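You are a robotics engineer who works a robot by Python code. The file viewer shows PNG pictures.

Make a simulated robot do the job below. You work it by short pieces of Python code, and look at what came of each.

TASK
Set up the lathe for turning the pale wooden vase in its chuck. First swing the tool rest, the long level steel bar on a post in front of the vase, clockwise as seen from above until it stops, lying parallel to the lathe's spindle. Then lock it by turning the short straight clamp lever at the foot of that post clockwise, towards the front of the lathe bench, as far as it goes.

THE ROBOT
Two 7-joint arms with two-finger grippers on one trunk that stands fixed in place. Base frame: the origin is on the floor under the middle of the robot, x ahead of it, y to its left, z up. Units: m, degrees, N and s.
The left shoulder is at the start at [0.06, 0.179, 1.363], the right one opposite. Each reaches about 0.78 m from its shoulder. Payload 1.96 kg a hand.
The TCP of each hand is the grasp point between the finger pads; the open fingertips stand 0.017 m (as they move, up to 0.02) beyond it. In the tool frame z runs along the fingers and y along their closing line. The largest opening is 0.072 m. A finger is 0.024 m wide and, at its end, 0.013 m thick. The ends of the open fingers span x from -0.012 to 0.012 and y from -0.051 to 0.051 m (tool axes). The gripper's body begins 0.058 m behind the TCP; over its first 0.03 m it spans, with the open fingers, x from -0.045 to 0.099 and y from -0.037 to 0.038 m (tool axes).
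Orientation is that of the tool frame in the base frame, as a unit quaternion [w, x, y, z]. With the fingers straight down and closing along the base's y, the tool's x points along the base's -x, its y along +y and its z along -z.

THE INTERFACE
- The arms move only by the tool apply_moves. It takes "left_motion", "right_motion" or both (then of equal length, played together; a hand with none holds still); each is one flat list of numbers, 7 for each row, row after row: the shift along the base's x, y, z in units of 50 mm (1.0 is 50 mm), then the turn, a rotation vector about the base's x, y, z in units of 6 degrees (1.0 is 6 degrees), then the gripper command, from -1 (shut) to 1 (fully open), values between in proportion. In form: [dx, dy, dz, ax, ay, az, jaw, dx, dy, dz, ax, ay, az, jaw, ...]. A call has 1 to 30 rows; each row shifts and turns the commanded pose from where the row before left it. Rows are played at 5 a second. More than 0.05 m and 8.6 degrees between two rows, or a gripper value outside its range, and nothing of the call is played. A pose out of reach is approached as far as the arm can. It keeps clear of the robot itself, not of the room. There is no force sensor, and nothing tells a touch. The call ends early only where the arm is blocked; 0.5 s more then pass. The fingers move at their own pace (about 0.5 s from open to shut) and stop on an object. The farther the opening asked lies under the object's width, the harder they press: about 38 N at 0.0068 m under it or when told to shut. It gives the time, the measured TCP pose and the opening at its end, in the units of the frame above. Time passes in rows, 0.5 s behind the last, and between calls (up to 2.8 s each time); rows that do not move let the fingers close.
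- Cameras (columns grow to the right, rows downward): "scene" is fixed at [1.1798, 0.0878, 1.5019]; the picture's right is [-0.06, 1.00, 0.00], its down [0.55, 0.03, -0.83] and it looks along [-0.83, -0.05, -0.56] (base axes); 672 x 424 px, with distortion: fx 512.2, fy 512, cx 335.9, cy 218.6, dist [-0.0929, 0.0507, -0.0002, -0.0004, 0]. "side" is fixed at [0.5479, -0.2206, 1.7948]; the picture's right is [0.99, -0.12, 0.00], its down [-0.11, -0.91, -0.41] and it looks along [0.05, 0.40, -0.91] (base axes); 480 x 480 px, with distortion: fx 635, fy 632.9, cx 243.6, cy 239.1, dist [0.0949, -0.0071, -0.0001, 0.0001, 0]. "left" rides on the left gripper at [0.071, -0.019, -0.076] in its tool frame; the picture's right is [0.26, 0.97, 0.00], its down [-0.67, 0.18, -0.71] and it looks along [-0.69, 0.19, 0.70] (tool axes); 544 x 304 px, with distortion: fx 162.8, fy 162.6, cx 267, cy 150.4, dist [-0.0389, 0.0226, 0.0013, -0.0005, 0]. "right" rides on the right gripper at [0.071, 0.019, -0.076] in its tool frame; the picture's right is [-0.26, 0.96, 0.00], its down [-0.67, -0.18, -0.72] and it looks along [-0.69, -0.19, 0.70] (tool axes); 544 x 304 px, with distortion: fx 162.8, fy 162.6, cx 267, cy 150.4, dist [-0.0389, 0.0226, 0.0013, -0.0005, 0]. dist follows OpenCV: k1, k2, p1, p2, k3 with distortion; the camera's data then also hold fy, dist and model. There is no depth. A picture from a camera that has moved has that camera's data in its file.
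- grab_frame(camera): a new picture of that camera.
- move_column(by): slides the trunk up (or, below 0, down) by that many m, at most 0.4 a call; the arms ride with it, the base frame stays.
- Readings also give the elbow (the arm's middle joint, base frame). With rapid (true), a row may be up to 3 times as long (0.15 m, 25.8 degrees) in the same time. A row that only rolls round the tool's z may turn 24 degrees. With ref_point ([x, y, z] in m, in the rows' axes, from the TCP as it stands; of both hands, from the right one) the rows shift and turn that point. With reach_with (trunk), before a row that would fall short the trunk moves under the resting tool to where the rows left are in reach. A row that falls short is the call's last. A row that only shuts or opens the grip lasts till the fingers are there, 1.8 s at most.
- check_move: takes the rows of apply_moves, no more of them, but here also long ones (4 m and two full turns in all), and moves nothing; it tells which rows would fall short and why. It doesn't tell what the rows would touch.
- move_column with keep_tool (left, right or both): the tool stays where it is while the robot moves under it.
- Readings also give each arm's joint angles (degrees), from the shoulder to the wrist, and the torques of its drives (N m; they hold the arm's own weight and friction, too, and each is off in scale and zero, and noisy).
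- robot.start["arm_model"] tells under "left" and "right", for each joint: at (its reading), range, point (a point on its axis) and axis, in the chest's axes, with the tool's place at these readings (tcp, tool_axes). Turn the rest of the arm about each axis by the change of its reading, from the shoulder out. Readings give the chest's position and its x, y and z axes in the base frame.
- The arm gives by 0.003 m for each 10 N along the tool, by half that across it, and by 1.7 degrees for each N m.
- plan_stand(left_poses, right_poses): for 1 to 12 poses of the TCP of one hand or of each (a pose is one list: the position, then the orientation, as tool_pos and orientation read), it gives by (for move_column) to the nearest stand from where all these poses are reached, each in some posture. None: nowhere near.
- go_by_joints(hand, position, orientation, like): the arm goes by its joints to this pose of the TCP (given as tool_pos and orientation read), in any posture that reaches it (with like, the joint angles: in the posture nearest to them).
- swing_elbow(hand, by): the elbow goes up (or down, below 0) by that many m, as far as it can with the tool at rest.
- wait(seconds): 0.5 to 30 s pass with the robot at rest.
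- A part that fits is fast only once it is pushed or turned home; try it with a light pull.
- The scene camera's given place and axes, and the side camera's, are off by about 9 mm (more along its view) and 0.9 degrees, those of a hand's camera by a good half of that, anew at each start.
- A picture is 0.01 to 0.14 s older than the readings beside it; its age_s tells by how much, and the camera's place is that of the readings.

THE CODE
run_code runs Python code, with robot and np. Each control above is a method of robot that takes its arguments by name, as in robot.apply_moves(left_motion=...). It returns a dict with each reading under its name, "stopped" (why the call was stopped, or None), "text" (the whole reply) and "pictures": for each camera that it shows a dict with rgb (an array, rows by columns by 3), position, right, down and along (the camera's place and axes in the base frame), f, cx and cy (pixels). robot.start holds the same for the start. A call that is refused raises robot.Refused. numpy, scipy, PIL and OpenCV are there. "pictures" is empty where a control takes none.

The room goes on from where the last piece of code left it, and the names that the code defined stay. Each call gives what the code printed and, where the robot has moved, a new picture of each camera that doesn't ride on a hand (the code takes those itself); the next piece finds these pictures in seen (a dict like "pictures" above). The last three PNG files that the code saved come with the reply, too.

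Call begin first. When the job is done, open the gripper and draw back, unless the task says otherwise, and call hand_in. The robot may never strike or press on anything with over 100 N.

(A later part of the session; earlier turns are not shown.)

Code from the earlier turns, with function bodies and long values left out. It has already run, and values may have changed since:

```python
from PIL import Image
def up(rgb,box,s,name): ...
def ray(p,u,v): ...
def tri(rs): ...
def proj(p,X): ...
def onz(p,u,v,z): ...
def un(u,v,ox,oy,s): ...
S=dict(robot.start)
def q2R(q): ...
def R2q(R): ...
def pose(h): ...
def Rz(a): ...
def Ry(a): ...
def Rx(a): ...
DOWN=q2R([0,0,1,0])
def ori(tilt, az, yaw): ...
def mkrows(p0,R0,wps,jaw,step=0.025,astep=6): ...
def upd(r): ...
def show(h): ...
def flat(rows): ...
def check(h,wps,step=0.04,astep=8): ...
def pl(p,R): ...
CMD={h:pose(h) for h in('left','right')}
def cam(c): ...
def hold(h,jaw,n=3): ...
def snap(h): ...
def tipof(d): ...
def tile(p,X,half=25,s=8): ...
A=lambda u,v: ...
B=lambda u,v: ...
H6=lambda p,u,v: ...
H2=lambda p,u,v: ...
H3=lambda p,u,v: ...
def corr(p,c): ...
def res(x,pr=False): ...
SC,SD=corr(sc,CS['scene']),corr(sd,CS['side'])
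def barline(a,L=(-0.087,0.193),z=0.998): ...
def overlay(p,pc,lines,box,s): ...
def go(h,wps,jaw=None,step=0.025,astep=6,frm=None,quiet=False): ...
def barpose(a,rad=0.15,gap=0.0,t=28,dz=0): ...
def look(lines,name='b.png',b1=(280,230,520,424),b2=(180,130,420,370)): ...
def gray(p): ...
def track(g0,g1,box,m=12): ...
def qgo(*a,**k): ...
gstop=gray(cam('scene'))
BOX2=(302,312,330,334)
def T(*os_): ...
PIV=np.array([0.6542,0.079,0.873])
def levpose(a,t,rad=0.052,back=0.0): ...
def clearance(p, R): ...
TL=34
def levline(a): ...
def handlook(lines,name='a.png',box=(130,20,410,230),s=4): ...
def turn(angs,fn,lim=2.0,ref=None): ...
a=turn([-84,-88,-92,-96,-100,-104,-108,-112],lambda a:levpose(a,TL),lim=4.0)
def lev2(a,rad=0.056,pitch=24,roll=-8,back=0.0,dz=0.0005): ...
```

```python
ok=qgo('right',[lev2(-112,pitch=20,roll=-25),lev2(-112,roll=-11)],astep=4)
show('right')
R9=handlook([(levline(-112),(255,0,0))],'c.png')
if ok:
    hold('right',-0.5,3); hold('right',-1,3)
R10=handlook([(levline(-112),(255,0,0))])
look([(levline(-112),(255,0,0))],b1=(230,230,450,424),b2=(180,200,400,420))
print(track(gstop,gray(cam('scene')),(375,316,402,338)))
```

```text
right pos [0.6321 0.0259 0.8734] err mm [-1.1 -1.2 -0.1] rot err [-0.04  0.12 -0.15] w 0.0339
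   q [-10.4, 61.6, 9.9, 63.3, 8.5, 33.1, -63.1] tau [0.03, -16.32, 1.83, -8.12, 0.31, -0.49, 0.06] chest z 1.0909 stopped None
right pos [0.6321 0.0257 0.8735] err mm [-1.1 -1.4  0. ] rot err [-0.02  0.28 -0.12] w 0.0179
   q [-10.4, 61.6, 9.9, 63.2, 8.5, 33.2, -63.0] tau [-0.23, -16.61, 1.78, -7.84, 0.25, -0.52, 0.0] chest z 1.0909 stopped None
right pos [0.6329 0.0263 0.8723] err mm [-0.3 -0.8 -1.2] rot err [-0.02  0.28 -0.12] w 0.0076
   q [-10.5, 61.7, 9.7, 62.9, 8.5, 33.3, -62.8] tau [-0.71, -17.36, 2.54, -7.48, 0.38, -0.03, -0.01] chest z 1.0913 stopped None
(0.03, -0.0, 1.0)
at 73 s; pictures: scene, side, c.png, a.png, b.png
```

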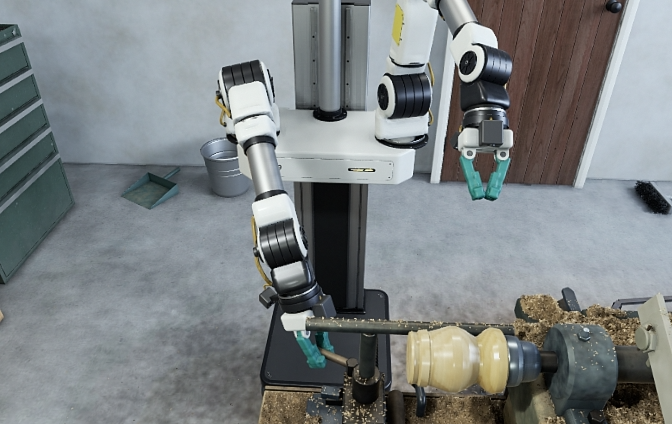

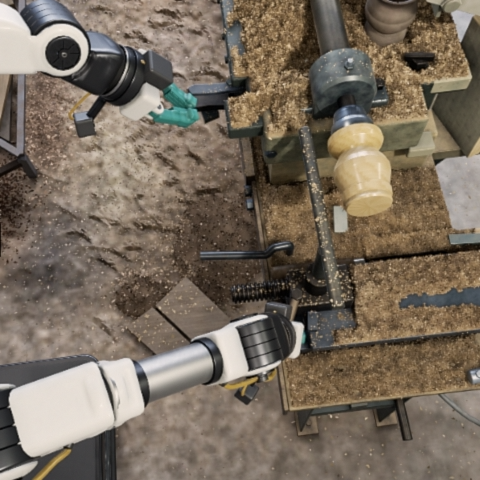

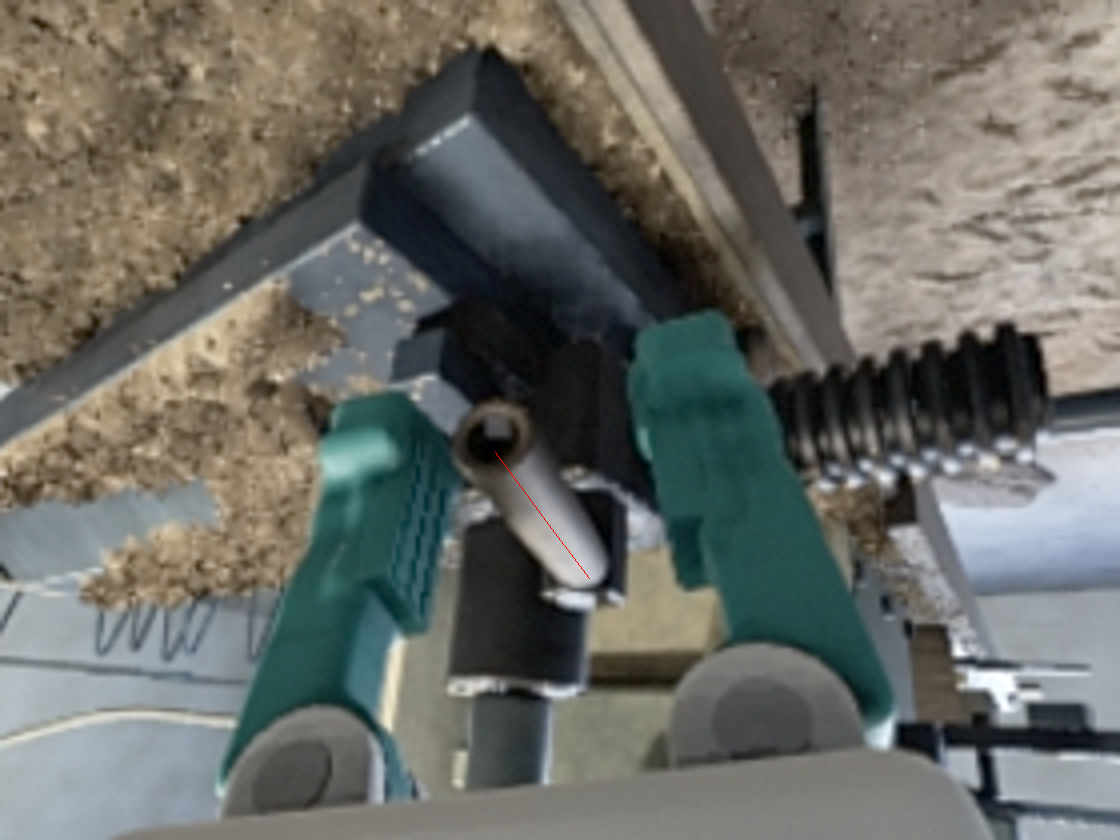

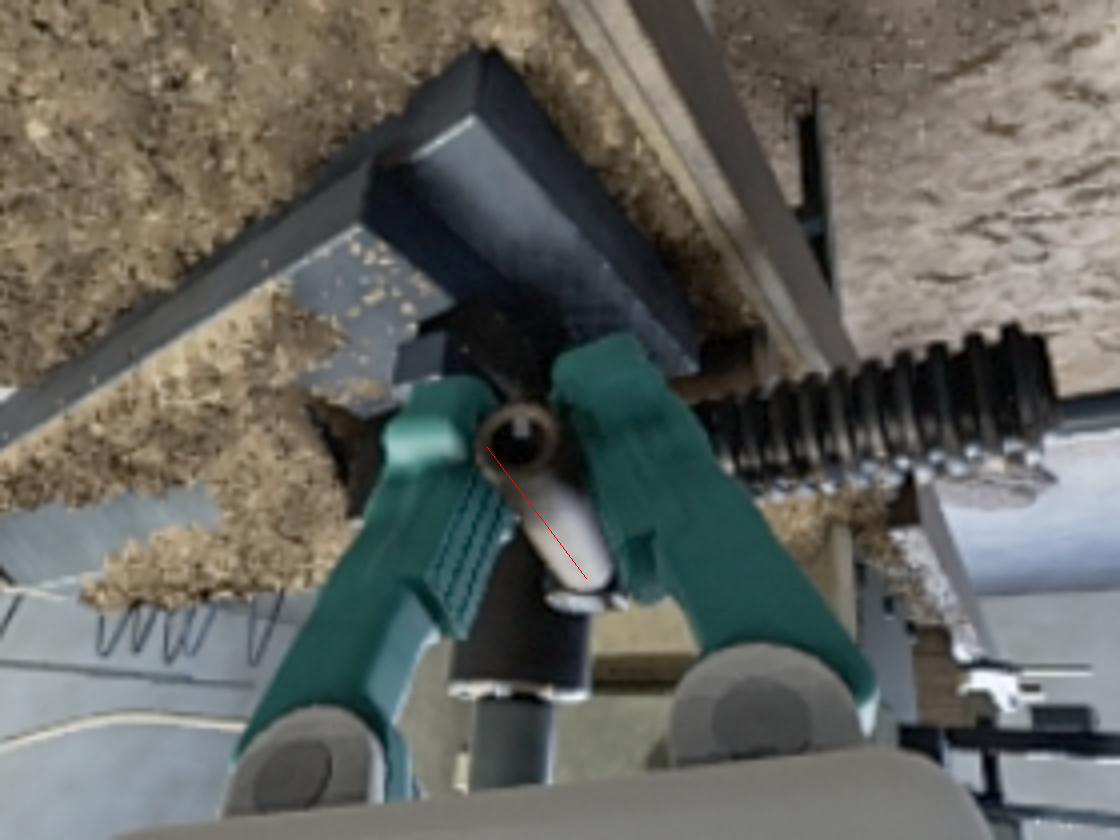

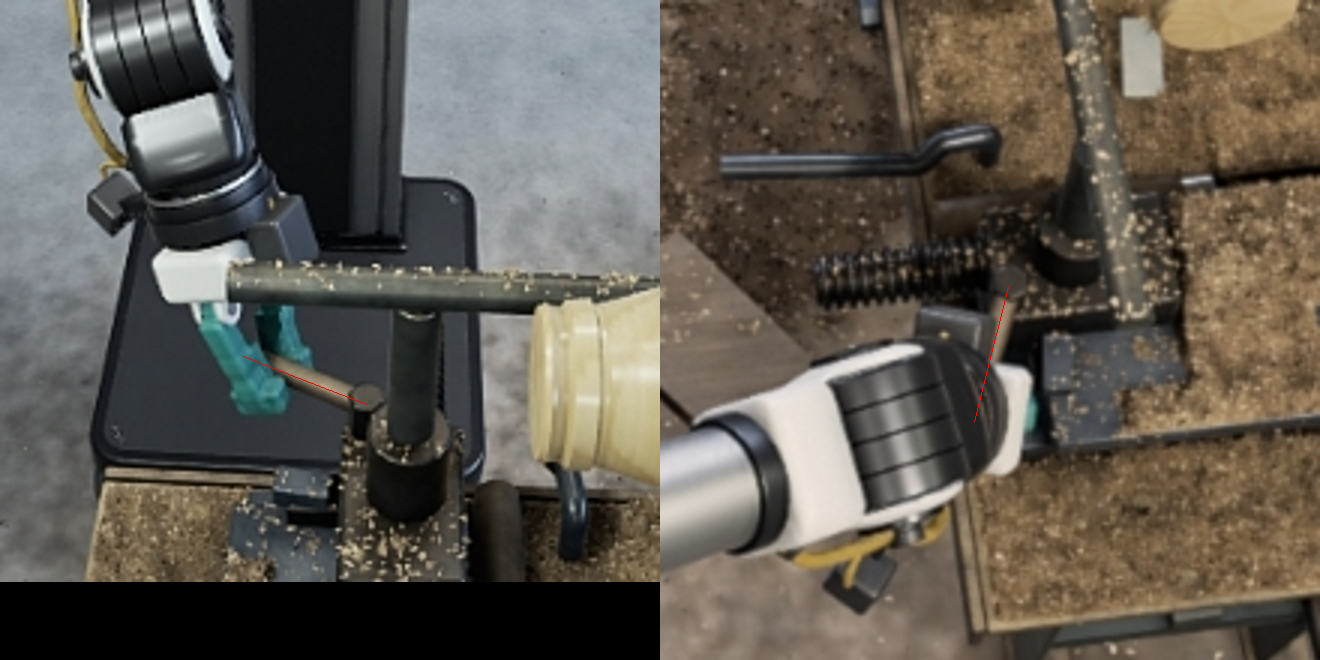

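```python
f2=lambda a:lev2(a,roll=-11)
a=turn(np.arange(-115,-151,-3.),f2,lim=4.0,ref=[0.25,-0.55,0])
R11=handlook([(levline(a),(255,0,0))])
look([(levline(a),(255,0,0))],b1=(230,230,450,424),b2=(180,200,400,420))
show('right')
```

```text
-115.0 meas ang -114.1 r 0.0572 [ 0.4 -1.4  0.4] [-0.18 -0.28  0.22] [-1.21, -17.87, 3.53, -6.48, 0.45, 0.65, -0.03] 0.007
-118.0 meas ang -116.6 r 0.0568 [ 0.9 -1.4 -1.7] [-0.46 -0.32 -0.23] [-1.77, -17.3, 4.36, -7.66, 0.51, 0.63, -0.15] 0.007
-121.0 meas ang -119.7 r 0.0565 [ 0.8 -1.1 -1.2] [-0.06 -0.26  0.11] [-1.77, -17.67, 2.94, -6.31, 0.33, 0.79, -0.06] 0.007
-124.0 meas ang -121.9 r 0.0564 [ 1.5 -1.5 -1.7] [-0.39 -0.27 -0.16] [-1.73, -17.61, 3.57, -6.47, 0.39, 0.82, -0.09] 0.007
-127.0 meas ang -124.5 r 0.0561 [ 1.9 -1.5 -1.4] [-0.26 -0.13  0.03] [-2.05, -18.45, 2.5, -8.92, 0.41, -0.02, 0.04] 0.007
-130.0 meas ang -127.6 r 0.0569 [ 1.3 -2.2 -1.1] [-0.32 -0.13 -0.29] [-2.48, -18.52, 2.7, -7.55, 0.4, 0.5, -0.02] 0.007
-133.0 meas ang -130.4 r 0.0559 [ 2.  -1.6 -1.6] [-0.18 -0.18 -0.27] [-2.32, -18.13, 3.72, -7.43, 0.54, 0.23, -0.08] 0.007
-136.0 meas ang -131.9 r 0.0562 [ 2.8 -2.9 -1.8] [-0.26  0.03  0.15] [-3.15, -17.56, 2.64, -6.61, 0.57, 0.53, 0.11] 0.007
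-139.0 meas ang -132.3 r 0.0561 [ 4.6 -4.8 -2. ] [-0.43 -0.18  0.67] [-4.85, -16.58, 5.52, -5.49, 0.92, 1.51, 0.25] 0.007
-142.0 meas ang -132.5 r 0.0560 [ 6.3 -6.8 -2. ] [-0.5  -0.25  1.53] [-6.85, -17.2, 8.33, -4.61, 1.78, 2.34, 0.8] 0.007
EXTRA ["right joints allow a turn about the tool's z of: [220.0, -190.0]"]
right pos [0.6153 0.0397 0.8714] err mm [ 7.  -7.2 -2.1] rot err [-0.55 -0.44  1.91] w 0.007
   q [-31.6, 56.9, -13.2, 73.0, 10.6, 24.8, -21.3] tau [-8.64, -16.38, 10.92, -4.9, 2.12, 2.83, 0.95] chest z 1.0925 stopped None
FAR OFF time: 79.0
left_tool_pos: [0.5218, 0.2674, 1.1195]
left_orientation: [0.342, -0.002, 0.94, -0.001]
left_grip_width: 0.0002
left_joint angles: [19.9, 2.1, 4.7, 111.6, 20.5, 28.5, -29.7]
left_joint torques: [0.02, -8.93, -0.04, -6.12, 0.22, -0.66, 0.04]
left_elbow: [0.1018, 0.1915, 1.3603]
right_tool_pos: [0.6153, 0.0397, 0.8714]
right_orientation: [0.228, -0.328, 0.916, -0.029]
right_grip_width: 0.007
right_joint angles: [-31.6, 56.9, -13.2, 73.0, 10.6, 24.8, -21.3]
right_joint torques: [-8.64, -16.38, 10.92, -4.9, 2.12, 2.83, 0.95]
right_elbow: [0.2716, -0.0582, 1.2119]
right joints allow a turn about the tool's z of: [220.0, -190.0]
trunk travel left (down, up): [-0.638, 0.352]
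chest position: [0.0082, -0.0004, 1.0925]
chest axes: [[1.0, -0.0004, -0.0066], [0.0004, 1.0, 0.001], [0.0066, -0.001, 1.0]]

-145.0 meas ang -134.7 r 0.0553 [0. 0. 0.] [0. 0. 0.] [-8.64, -16.38, 10.92, -4.9, 2.12, 2.83, 0.95] 0.007
halt
right pos [0.6153 0.0397 0.8714] err mm [0. 0. 0.] rot err [0. 0. 0.] w 0.007
   q [-31.6, 56.9, -13.2, 73.0, 10.6, 24.8, -21.3] tau [-8.64, -16.38, 10.92, -4.9, 2.12, 2.83, 0.95] chest z 1.0925 stopped None
at 79 s; pictures: scene, side, a.png, b.png
```

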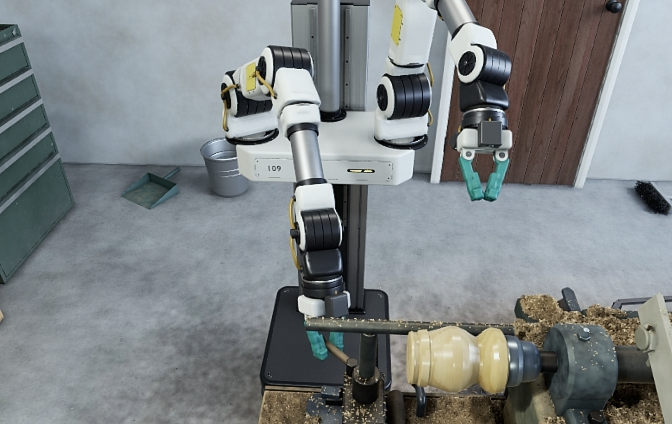

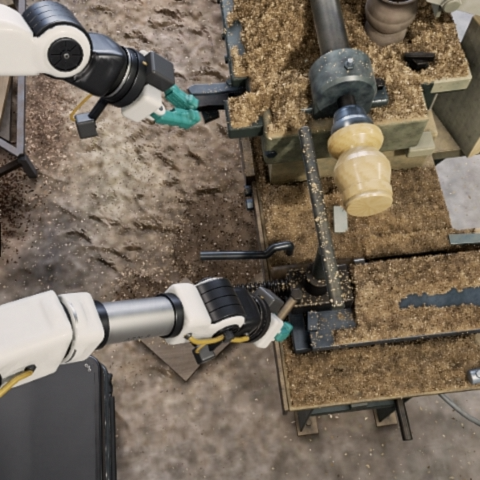

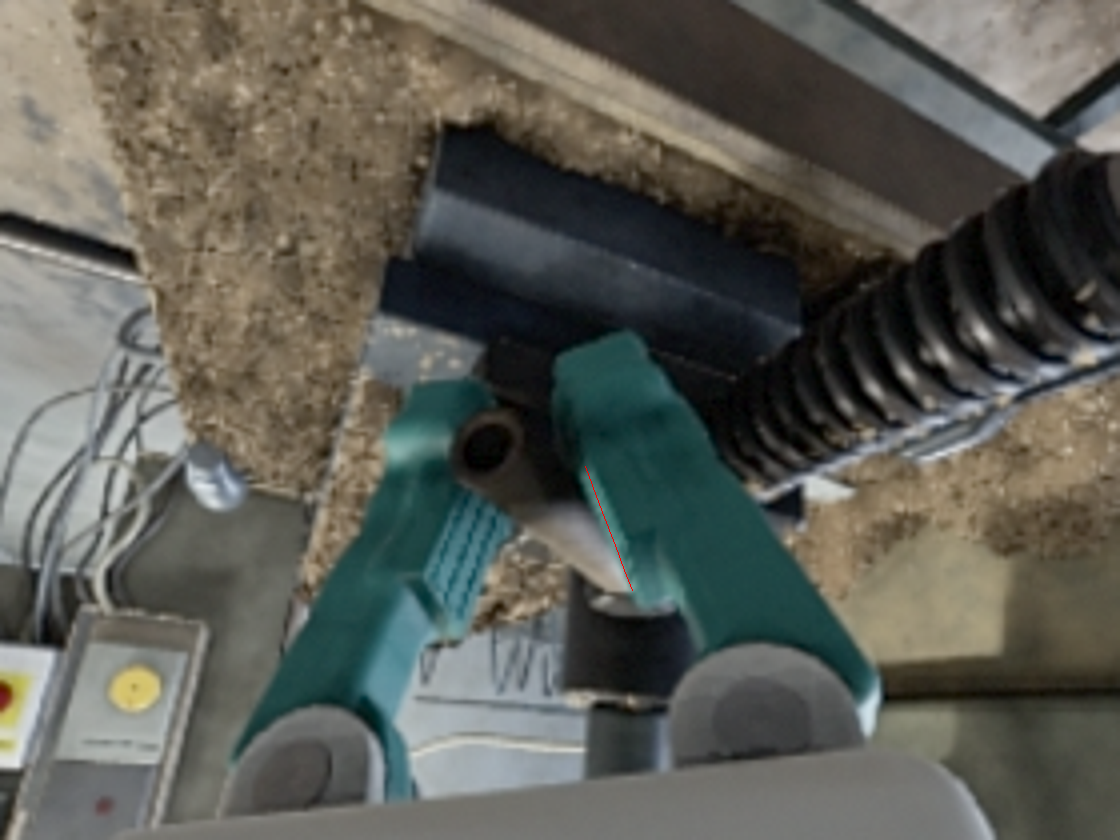

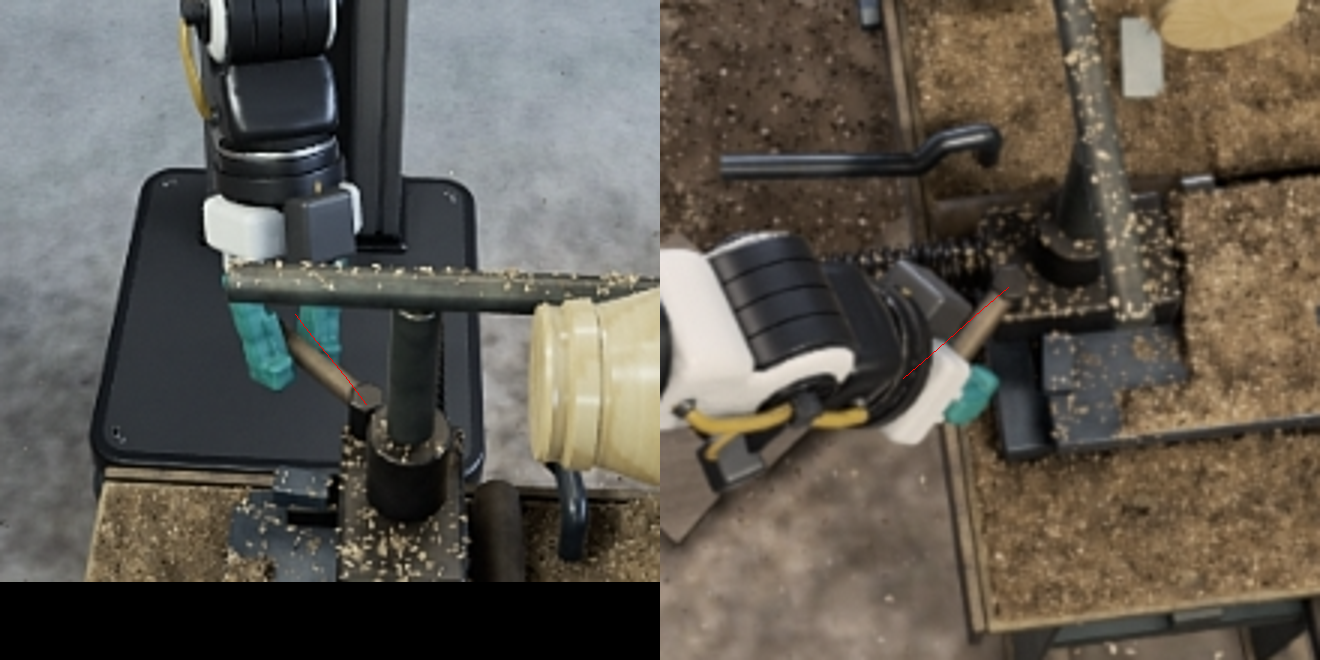

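```python
sc_load,sd_load=cam('scene'),cam('side')
CMD['right']=f2(-145)
a=turn([-141,-137,-134],f2,lim=9,ref=[0.25,-0.55,0])
sc_un,sd_un=cam('scene'),cam('side')
ls=[(levline(-132.3),(255,0,0))]
im=np.vstack([np.hstack([overlay(s1,SC,ls,(310,325,370,375),10),overlay(s2,SD,ls,(255,280,315,330),10)]) for s1,s2 in((sc_load,sd_load),(sc_un,sd_un))])
Image.fromarray(im).save('a.png')
show('right')
```

```text
-141 meas ang -134.6 r 0.0557 [ 4.4 -4.4 -2.2] [-0.7  -0.21  0.75] [-6.79, -16.36, 9.6, -3.75, 1.62, 2.5, 0.44] 0.007
-137 meas ang -133.1 r 0.0556 [ 3.  -2.4 -2.3] [-0.35 -0.03 -0.4 ] [-3.37, -17.26, 4.53, -6.47, 0.63, 1.01, -0.12] 0.0068
-134 meas ang -132.7 r 0.0558 [ 1.1 -0.7 -2.4] [-0.12 -0.04 -0.25] [-1.8, -18.77, 2.13, -9.05, 0.2, 0.04, -0.16] 0.0068
right pos [0.6164 0.038  0.8711] err mm [ 1.1 -0.7 -2.4] rot err [-0.12 -0.04 -0.25] w 0.0068
   q [-24.4, 56.7, -5.2, 72.3, 9.9, 25.0, -33.5] tau [-1.8, -18.77, 2.13, -9.05, 0.2, 0.04, -0.16] chest z 1.0915 stopped None
at 81 s; pictures: scene, side, a.png
```

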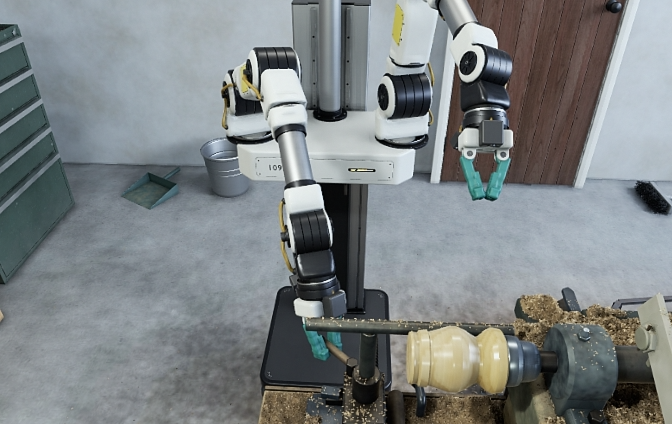

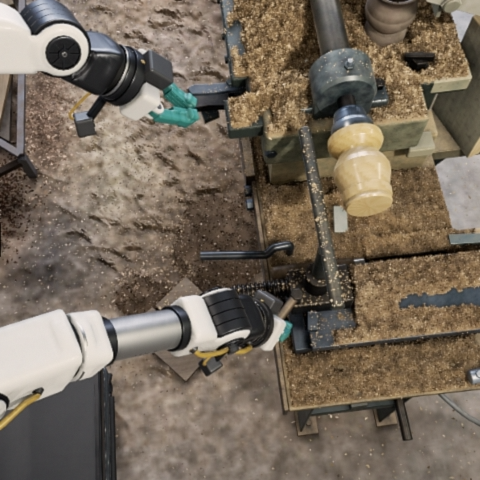

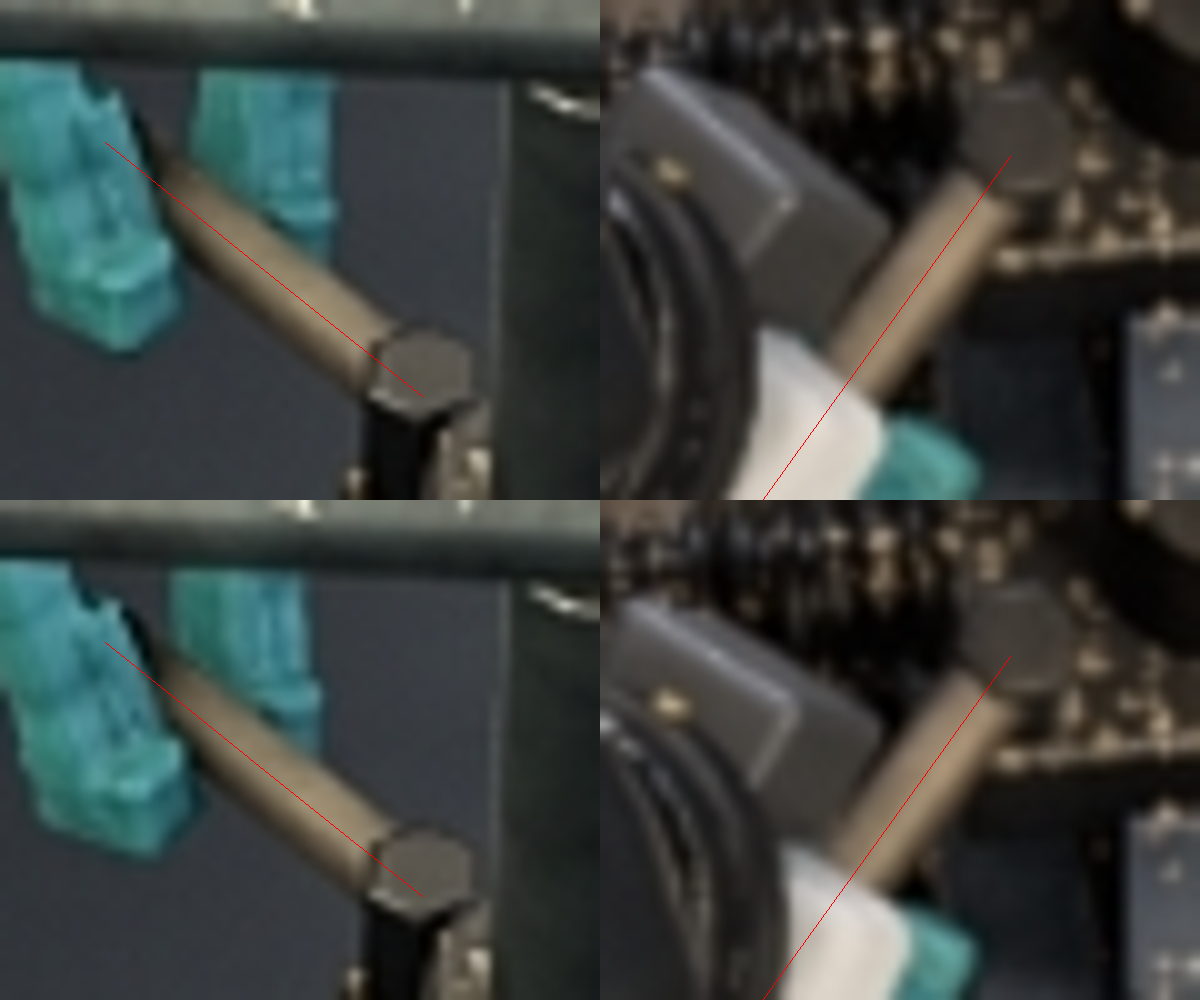

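```python
hold('right',-0.05,4)
Rf=handlook([(levline(-132.3),(255,0,0))],'c.png')
ok=qgo('right',[lev2(-134,roll=-11,back=0.06)],step=0.01)
Rg=handlook([(levline(-132.3),(255,0,0))],'c.png')
ok=ok and qgo('right',[([0.53,-0.06,1.02],ori(30,15,30)),([0.50,-0.17,1.08],ori(40,0,0))])
hold('right',1,3);hold('left',1,3)
s1,s2=cam('scene'),cam('side')
print('bar shift px',track(gstop,gray(s1),BOX2),'lever shift px',track(gray(sc_load),gray(s1),(337,349,358,367),m=5))
look([(levline(-132.3),(255,0,0)),(barline(90),(0,255,0))],b1=(280,230,560,424),b2=(200,90,420,370))
```

```text
right pos [0.6132 0.0375 0.8745] err mm [-2.1 -1.2  1. ] rot err [-0.27  0.03  0.21] w 0.0341
   q [-24.3, 56.4, -4.9, 72.5, 9.8, 25.3, -33.9] tau [-0.18, -15.72, -0.56, -7.98, 0.14, -0.6, 0.01] chest z 1.091 stopped None
right pos [ 0.4969 -0.1697  1.0801] err mm [-3.1  0.3  0.1] rot err [ 0.04  0.01 -0.11] w 0.0718
   q [-24.8, -0.8, -23.1, 123.0, -4.5, 17.7, 5.6] tau [-0.3, -7.76, 0.12, -8.45, 0.09, -1.0, 0.01] chest z 1.0913 stopped None
left pos [0.52   0.27   1.1209] err mm [0.  0.  0.9] rot err [-0.36 -0.35 -0.01] w 0.0716
   q [19.7, 2.9, 4.8, 111.1, 20.3, 28.2, -29.4] tau [0.25, -8.89, 0.08, -6.58, 0.14, -0.64, 0.01] chest z 1.0913 stopped None
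bar shift px (-0.0, -0.02, 1.0) lever shift px (-0.03, 0.03, 0.99)
at 90 s; pictures: scene, side, c.png, b.png
```

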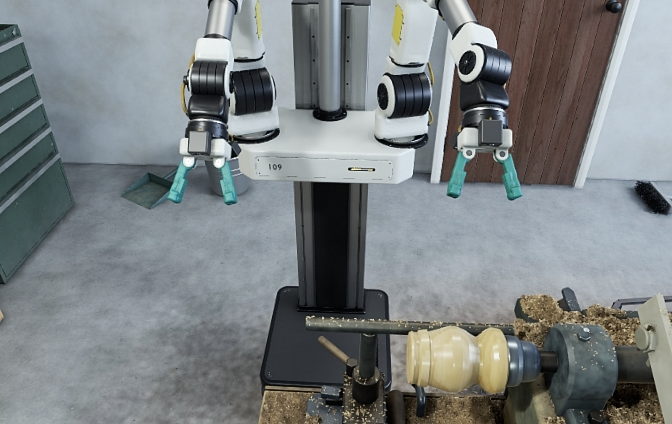

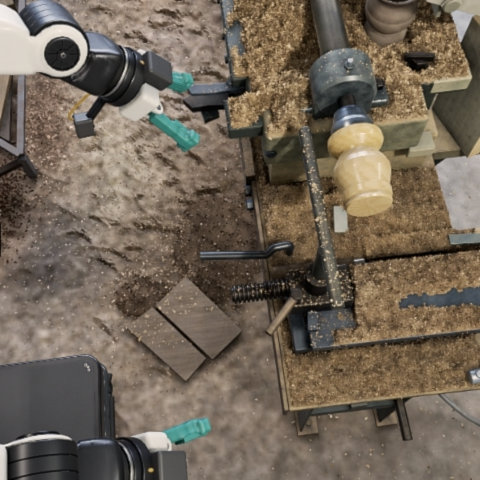

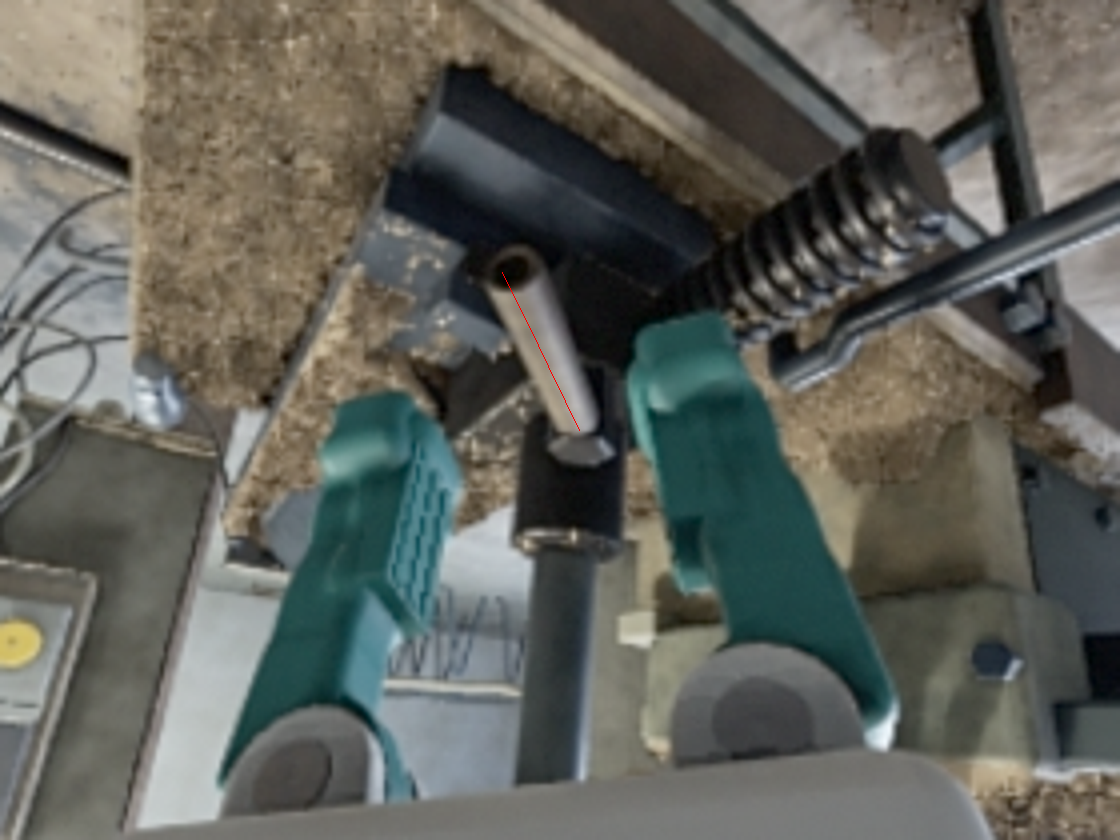

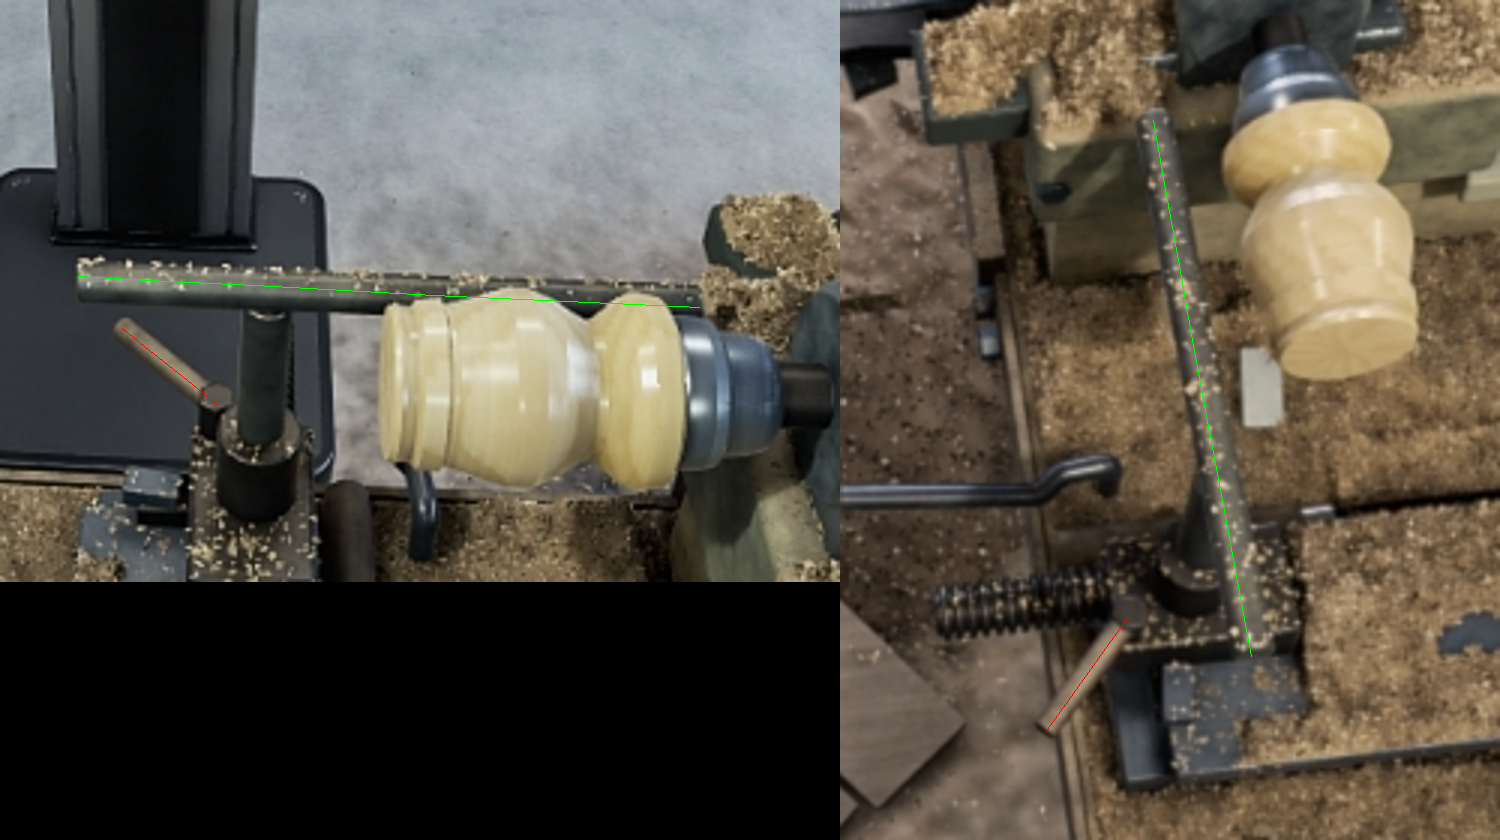

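Request:
hand_in()

```text
Handed in.
```

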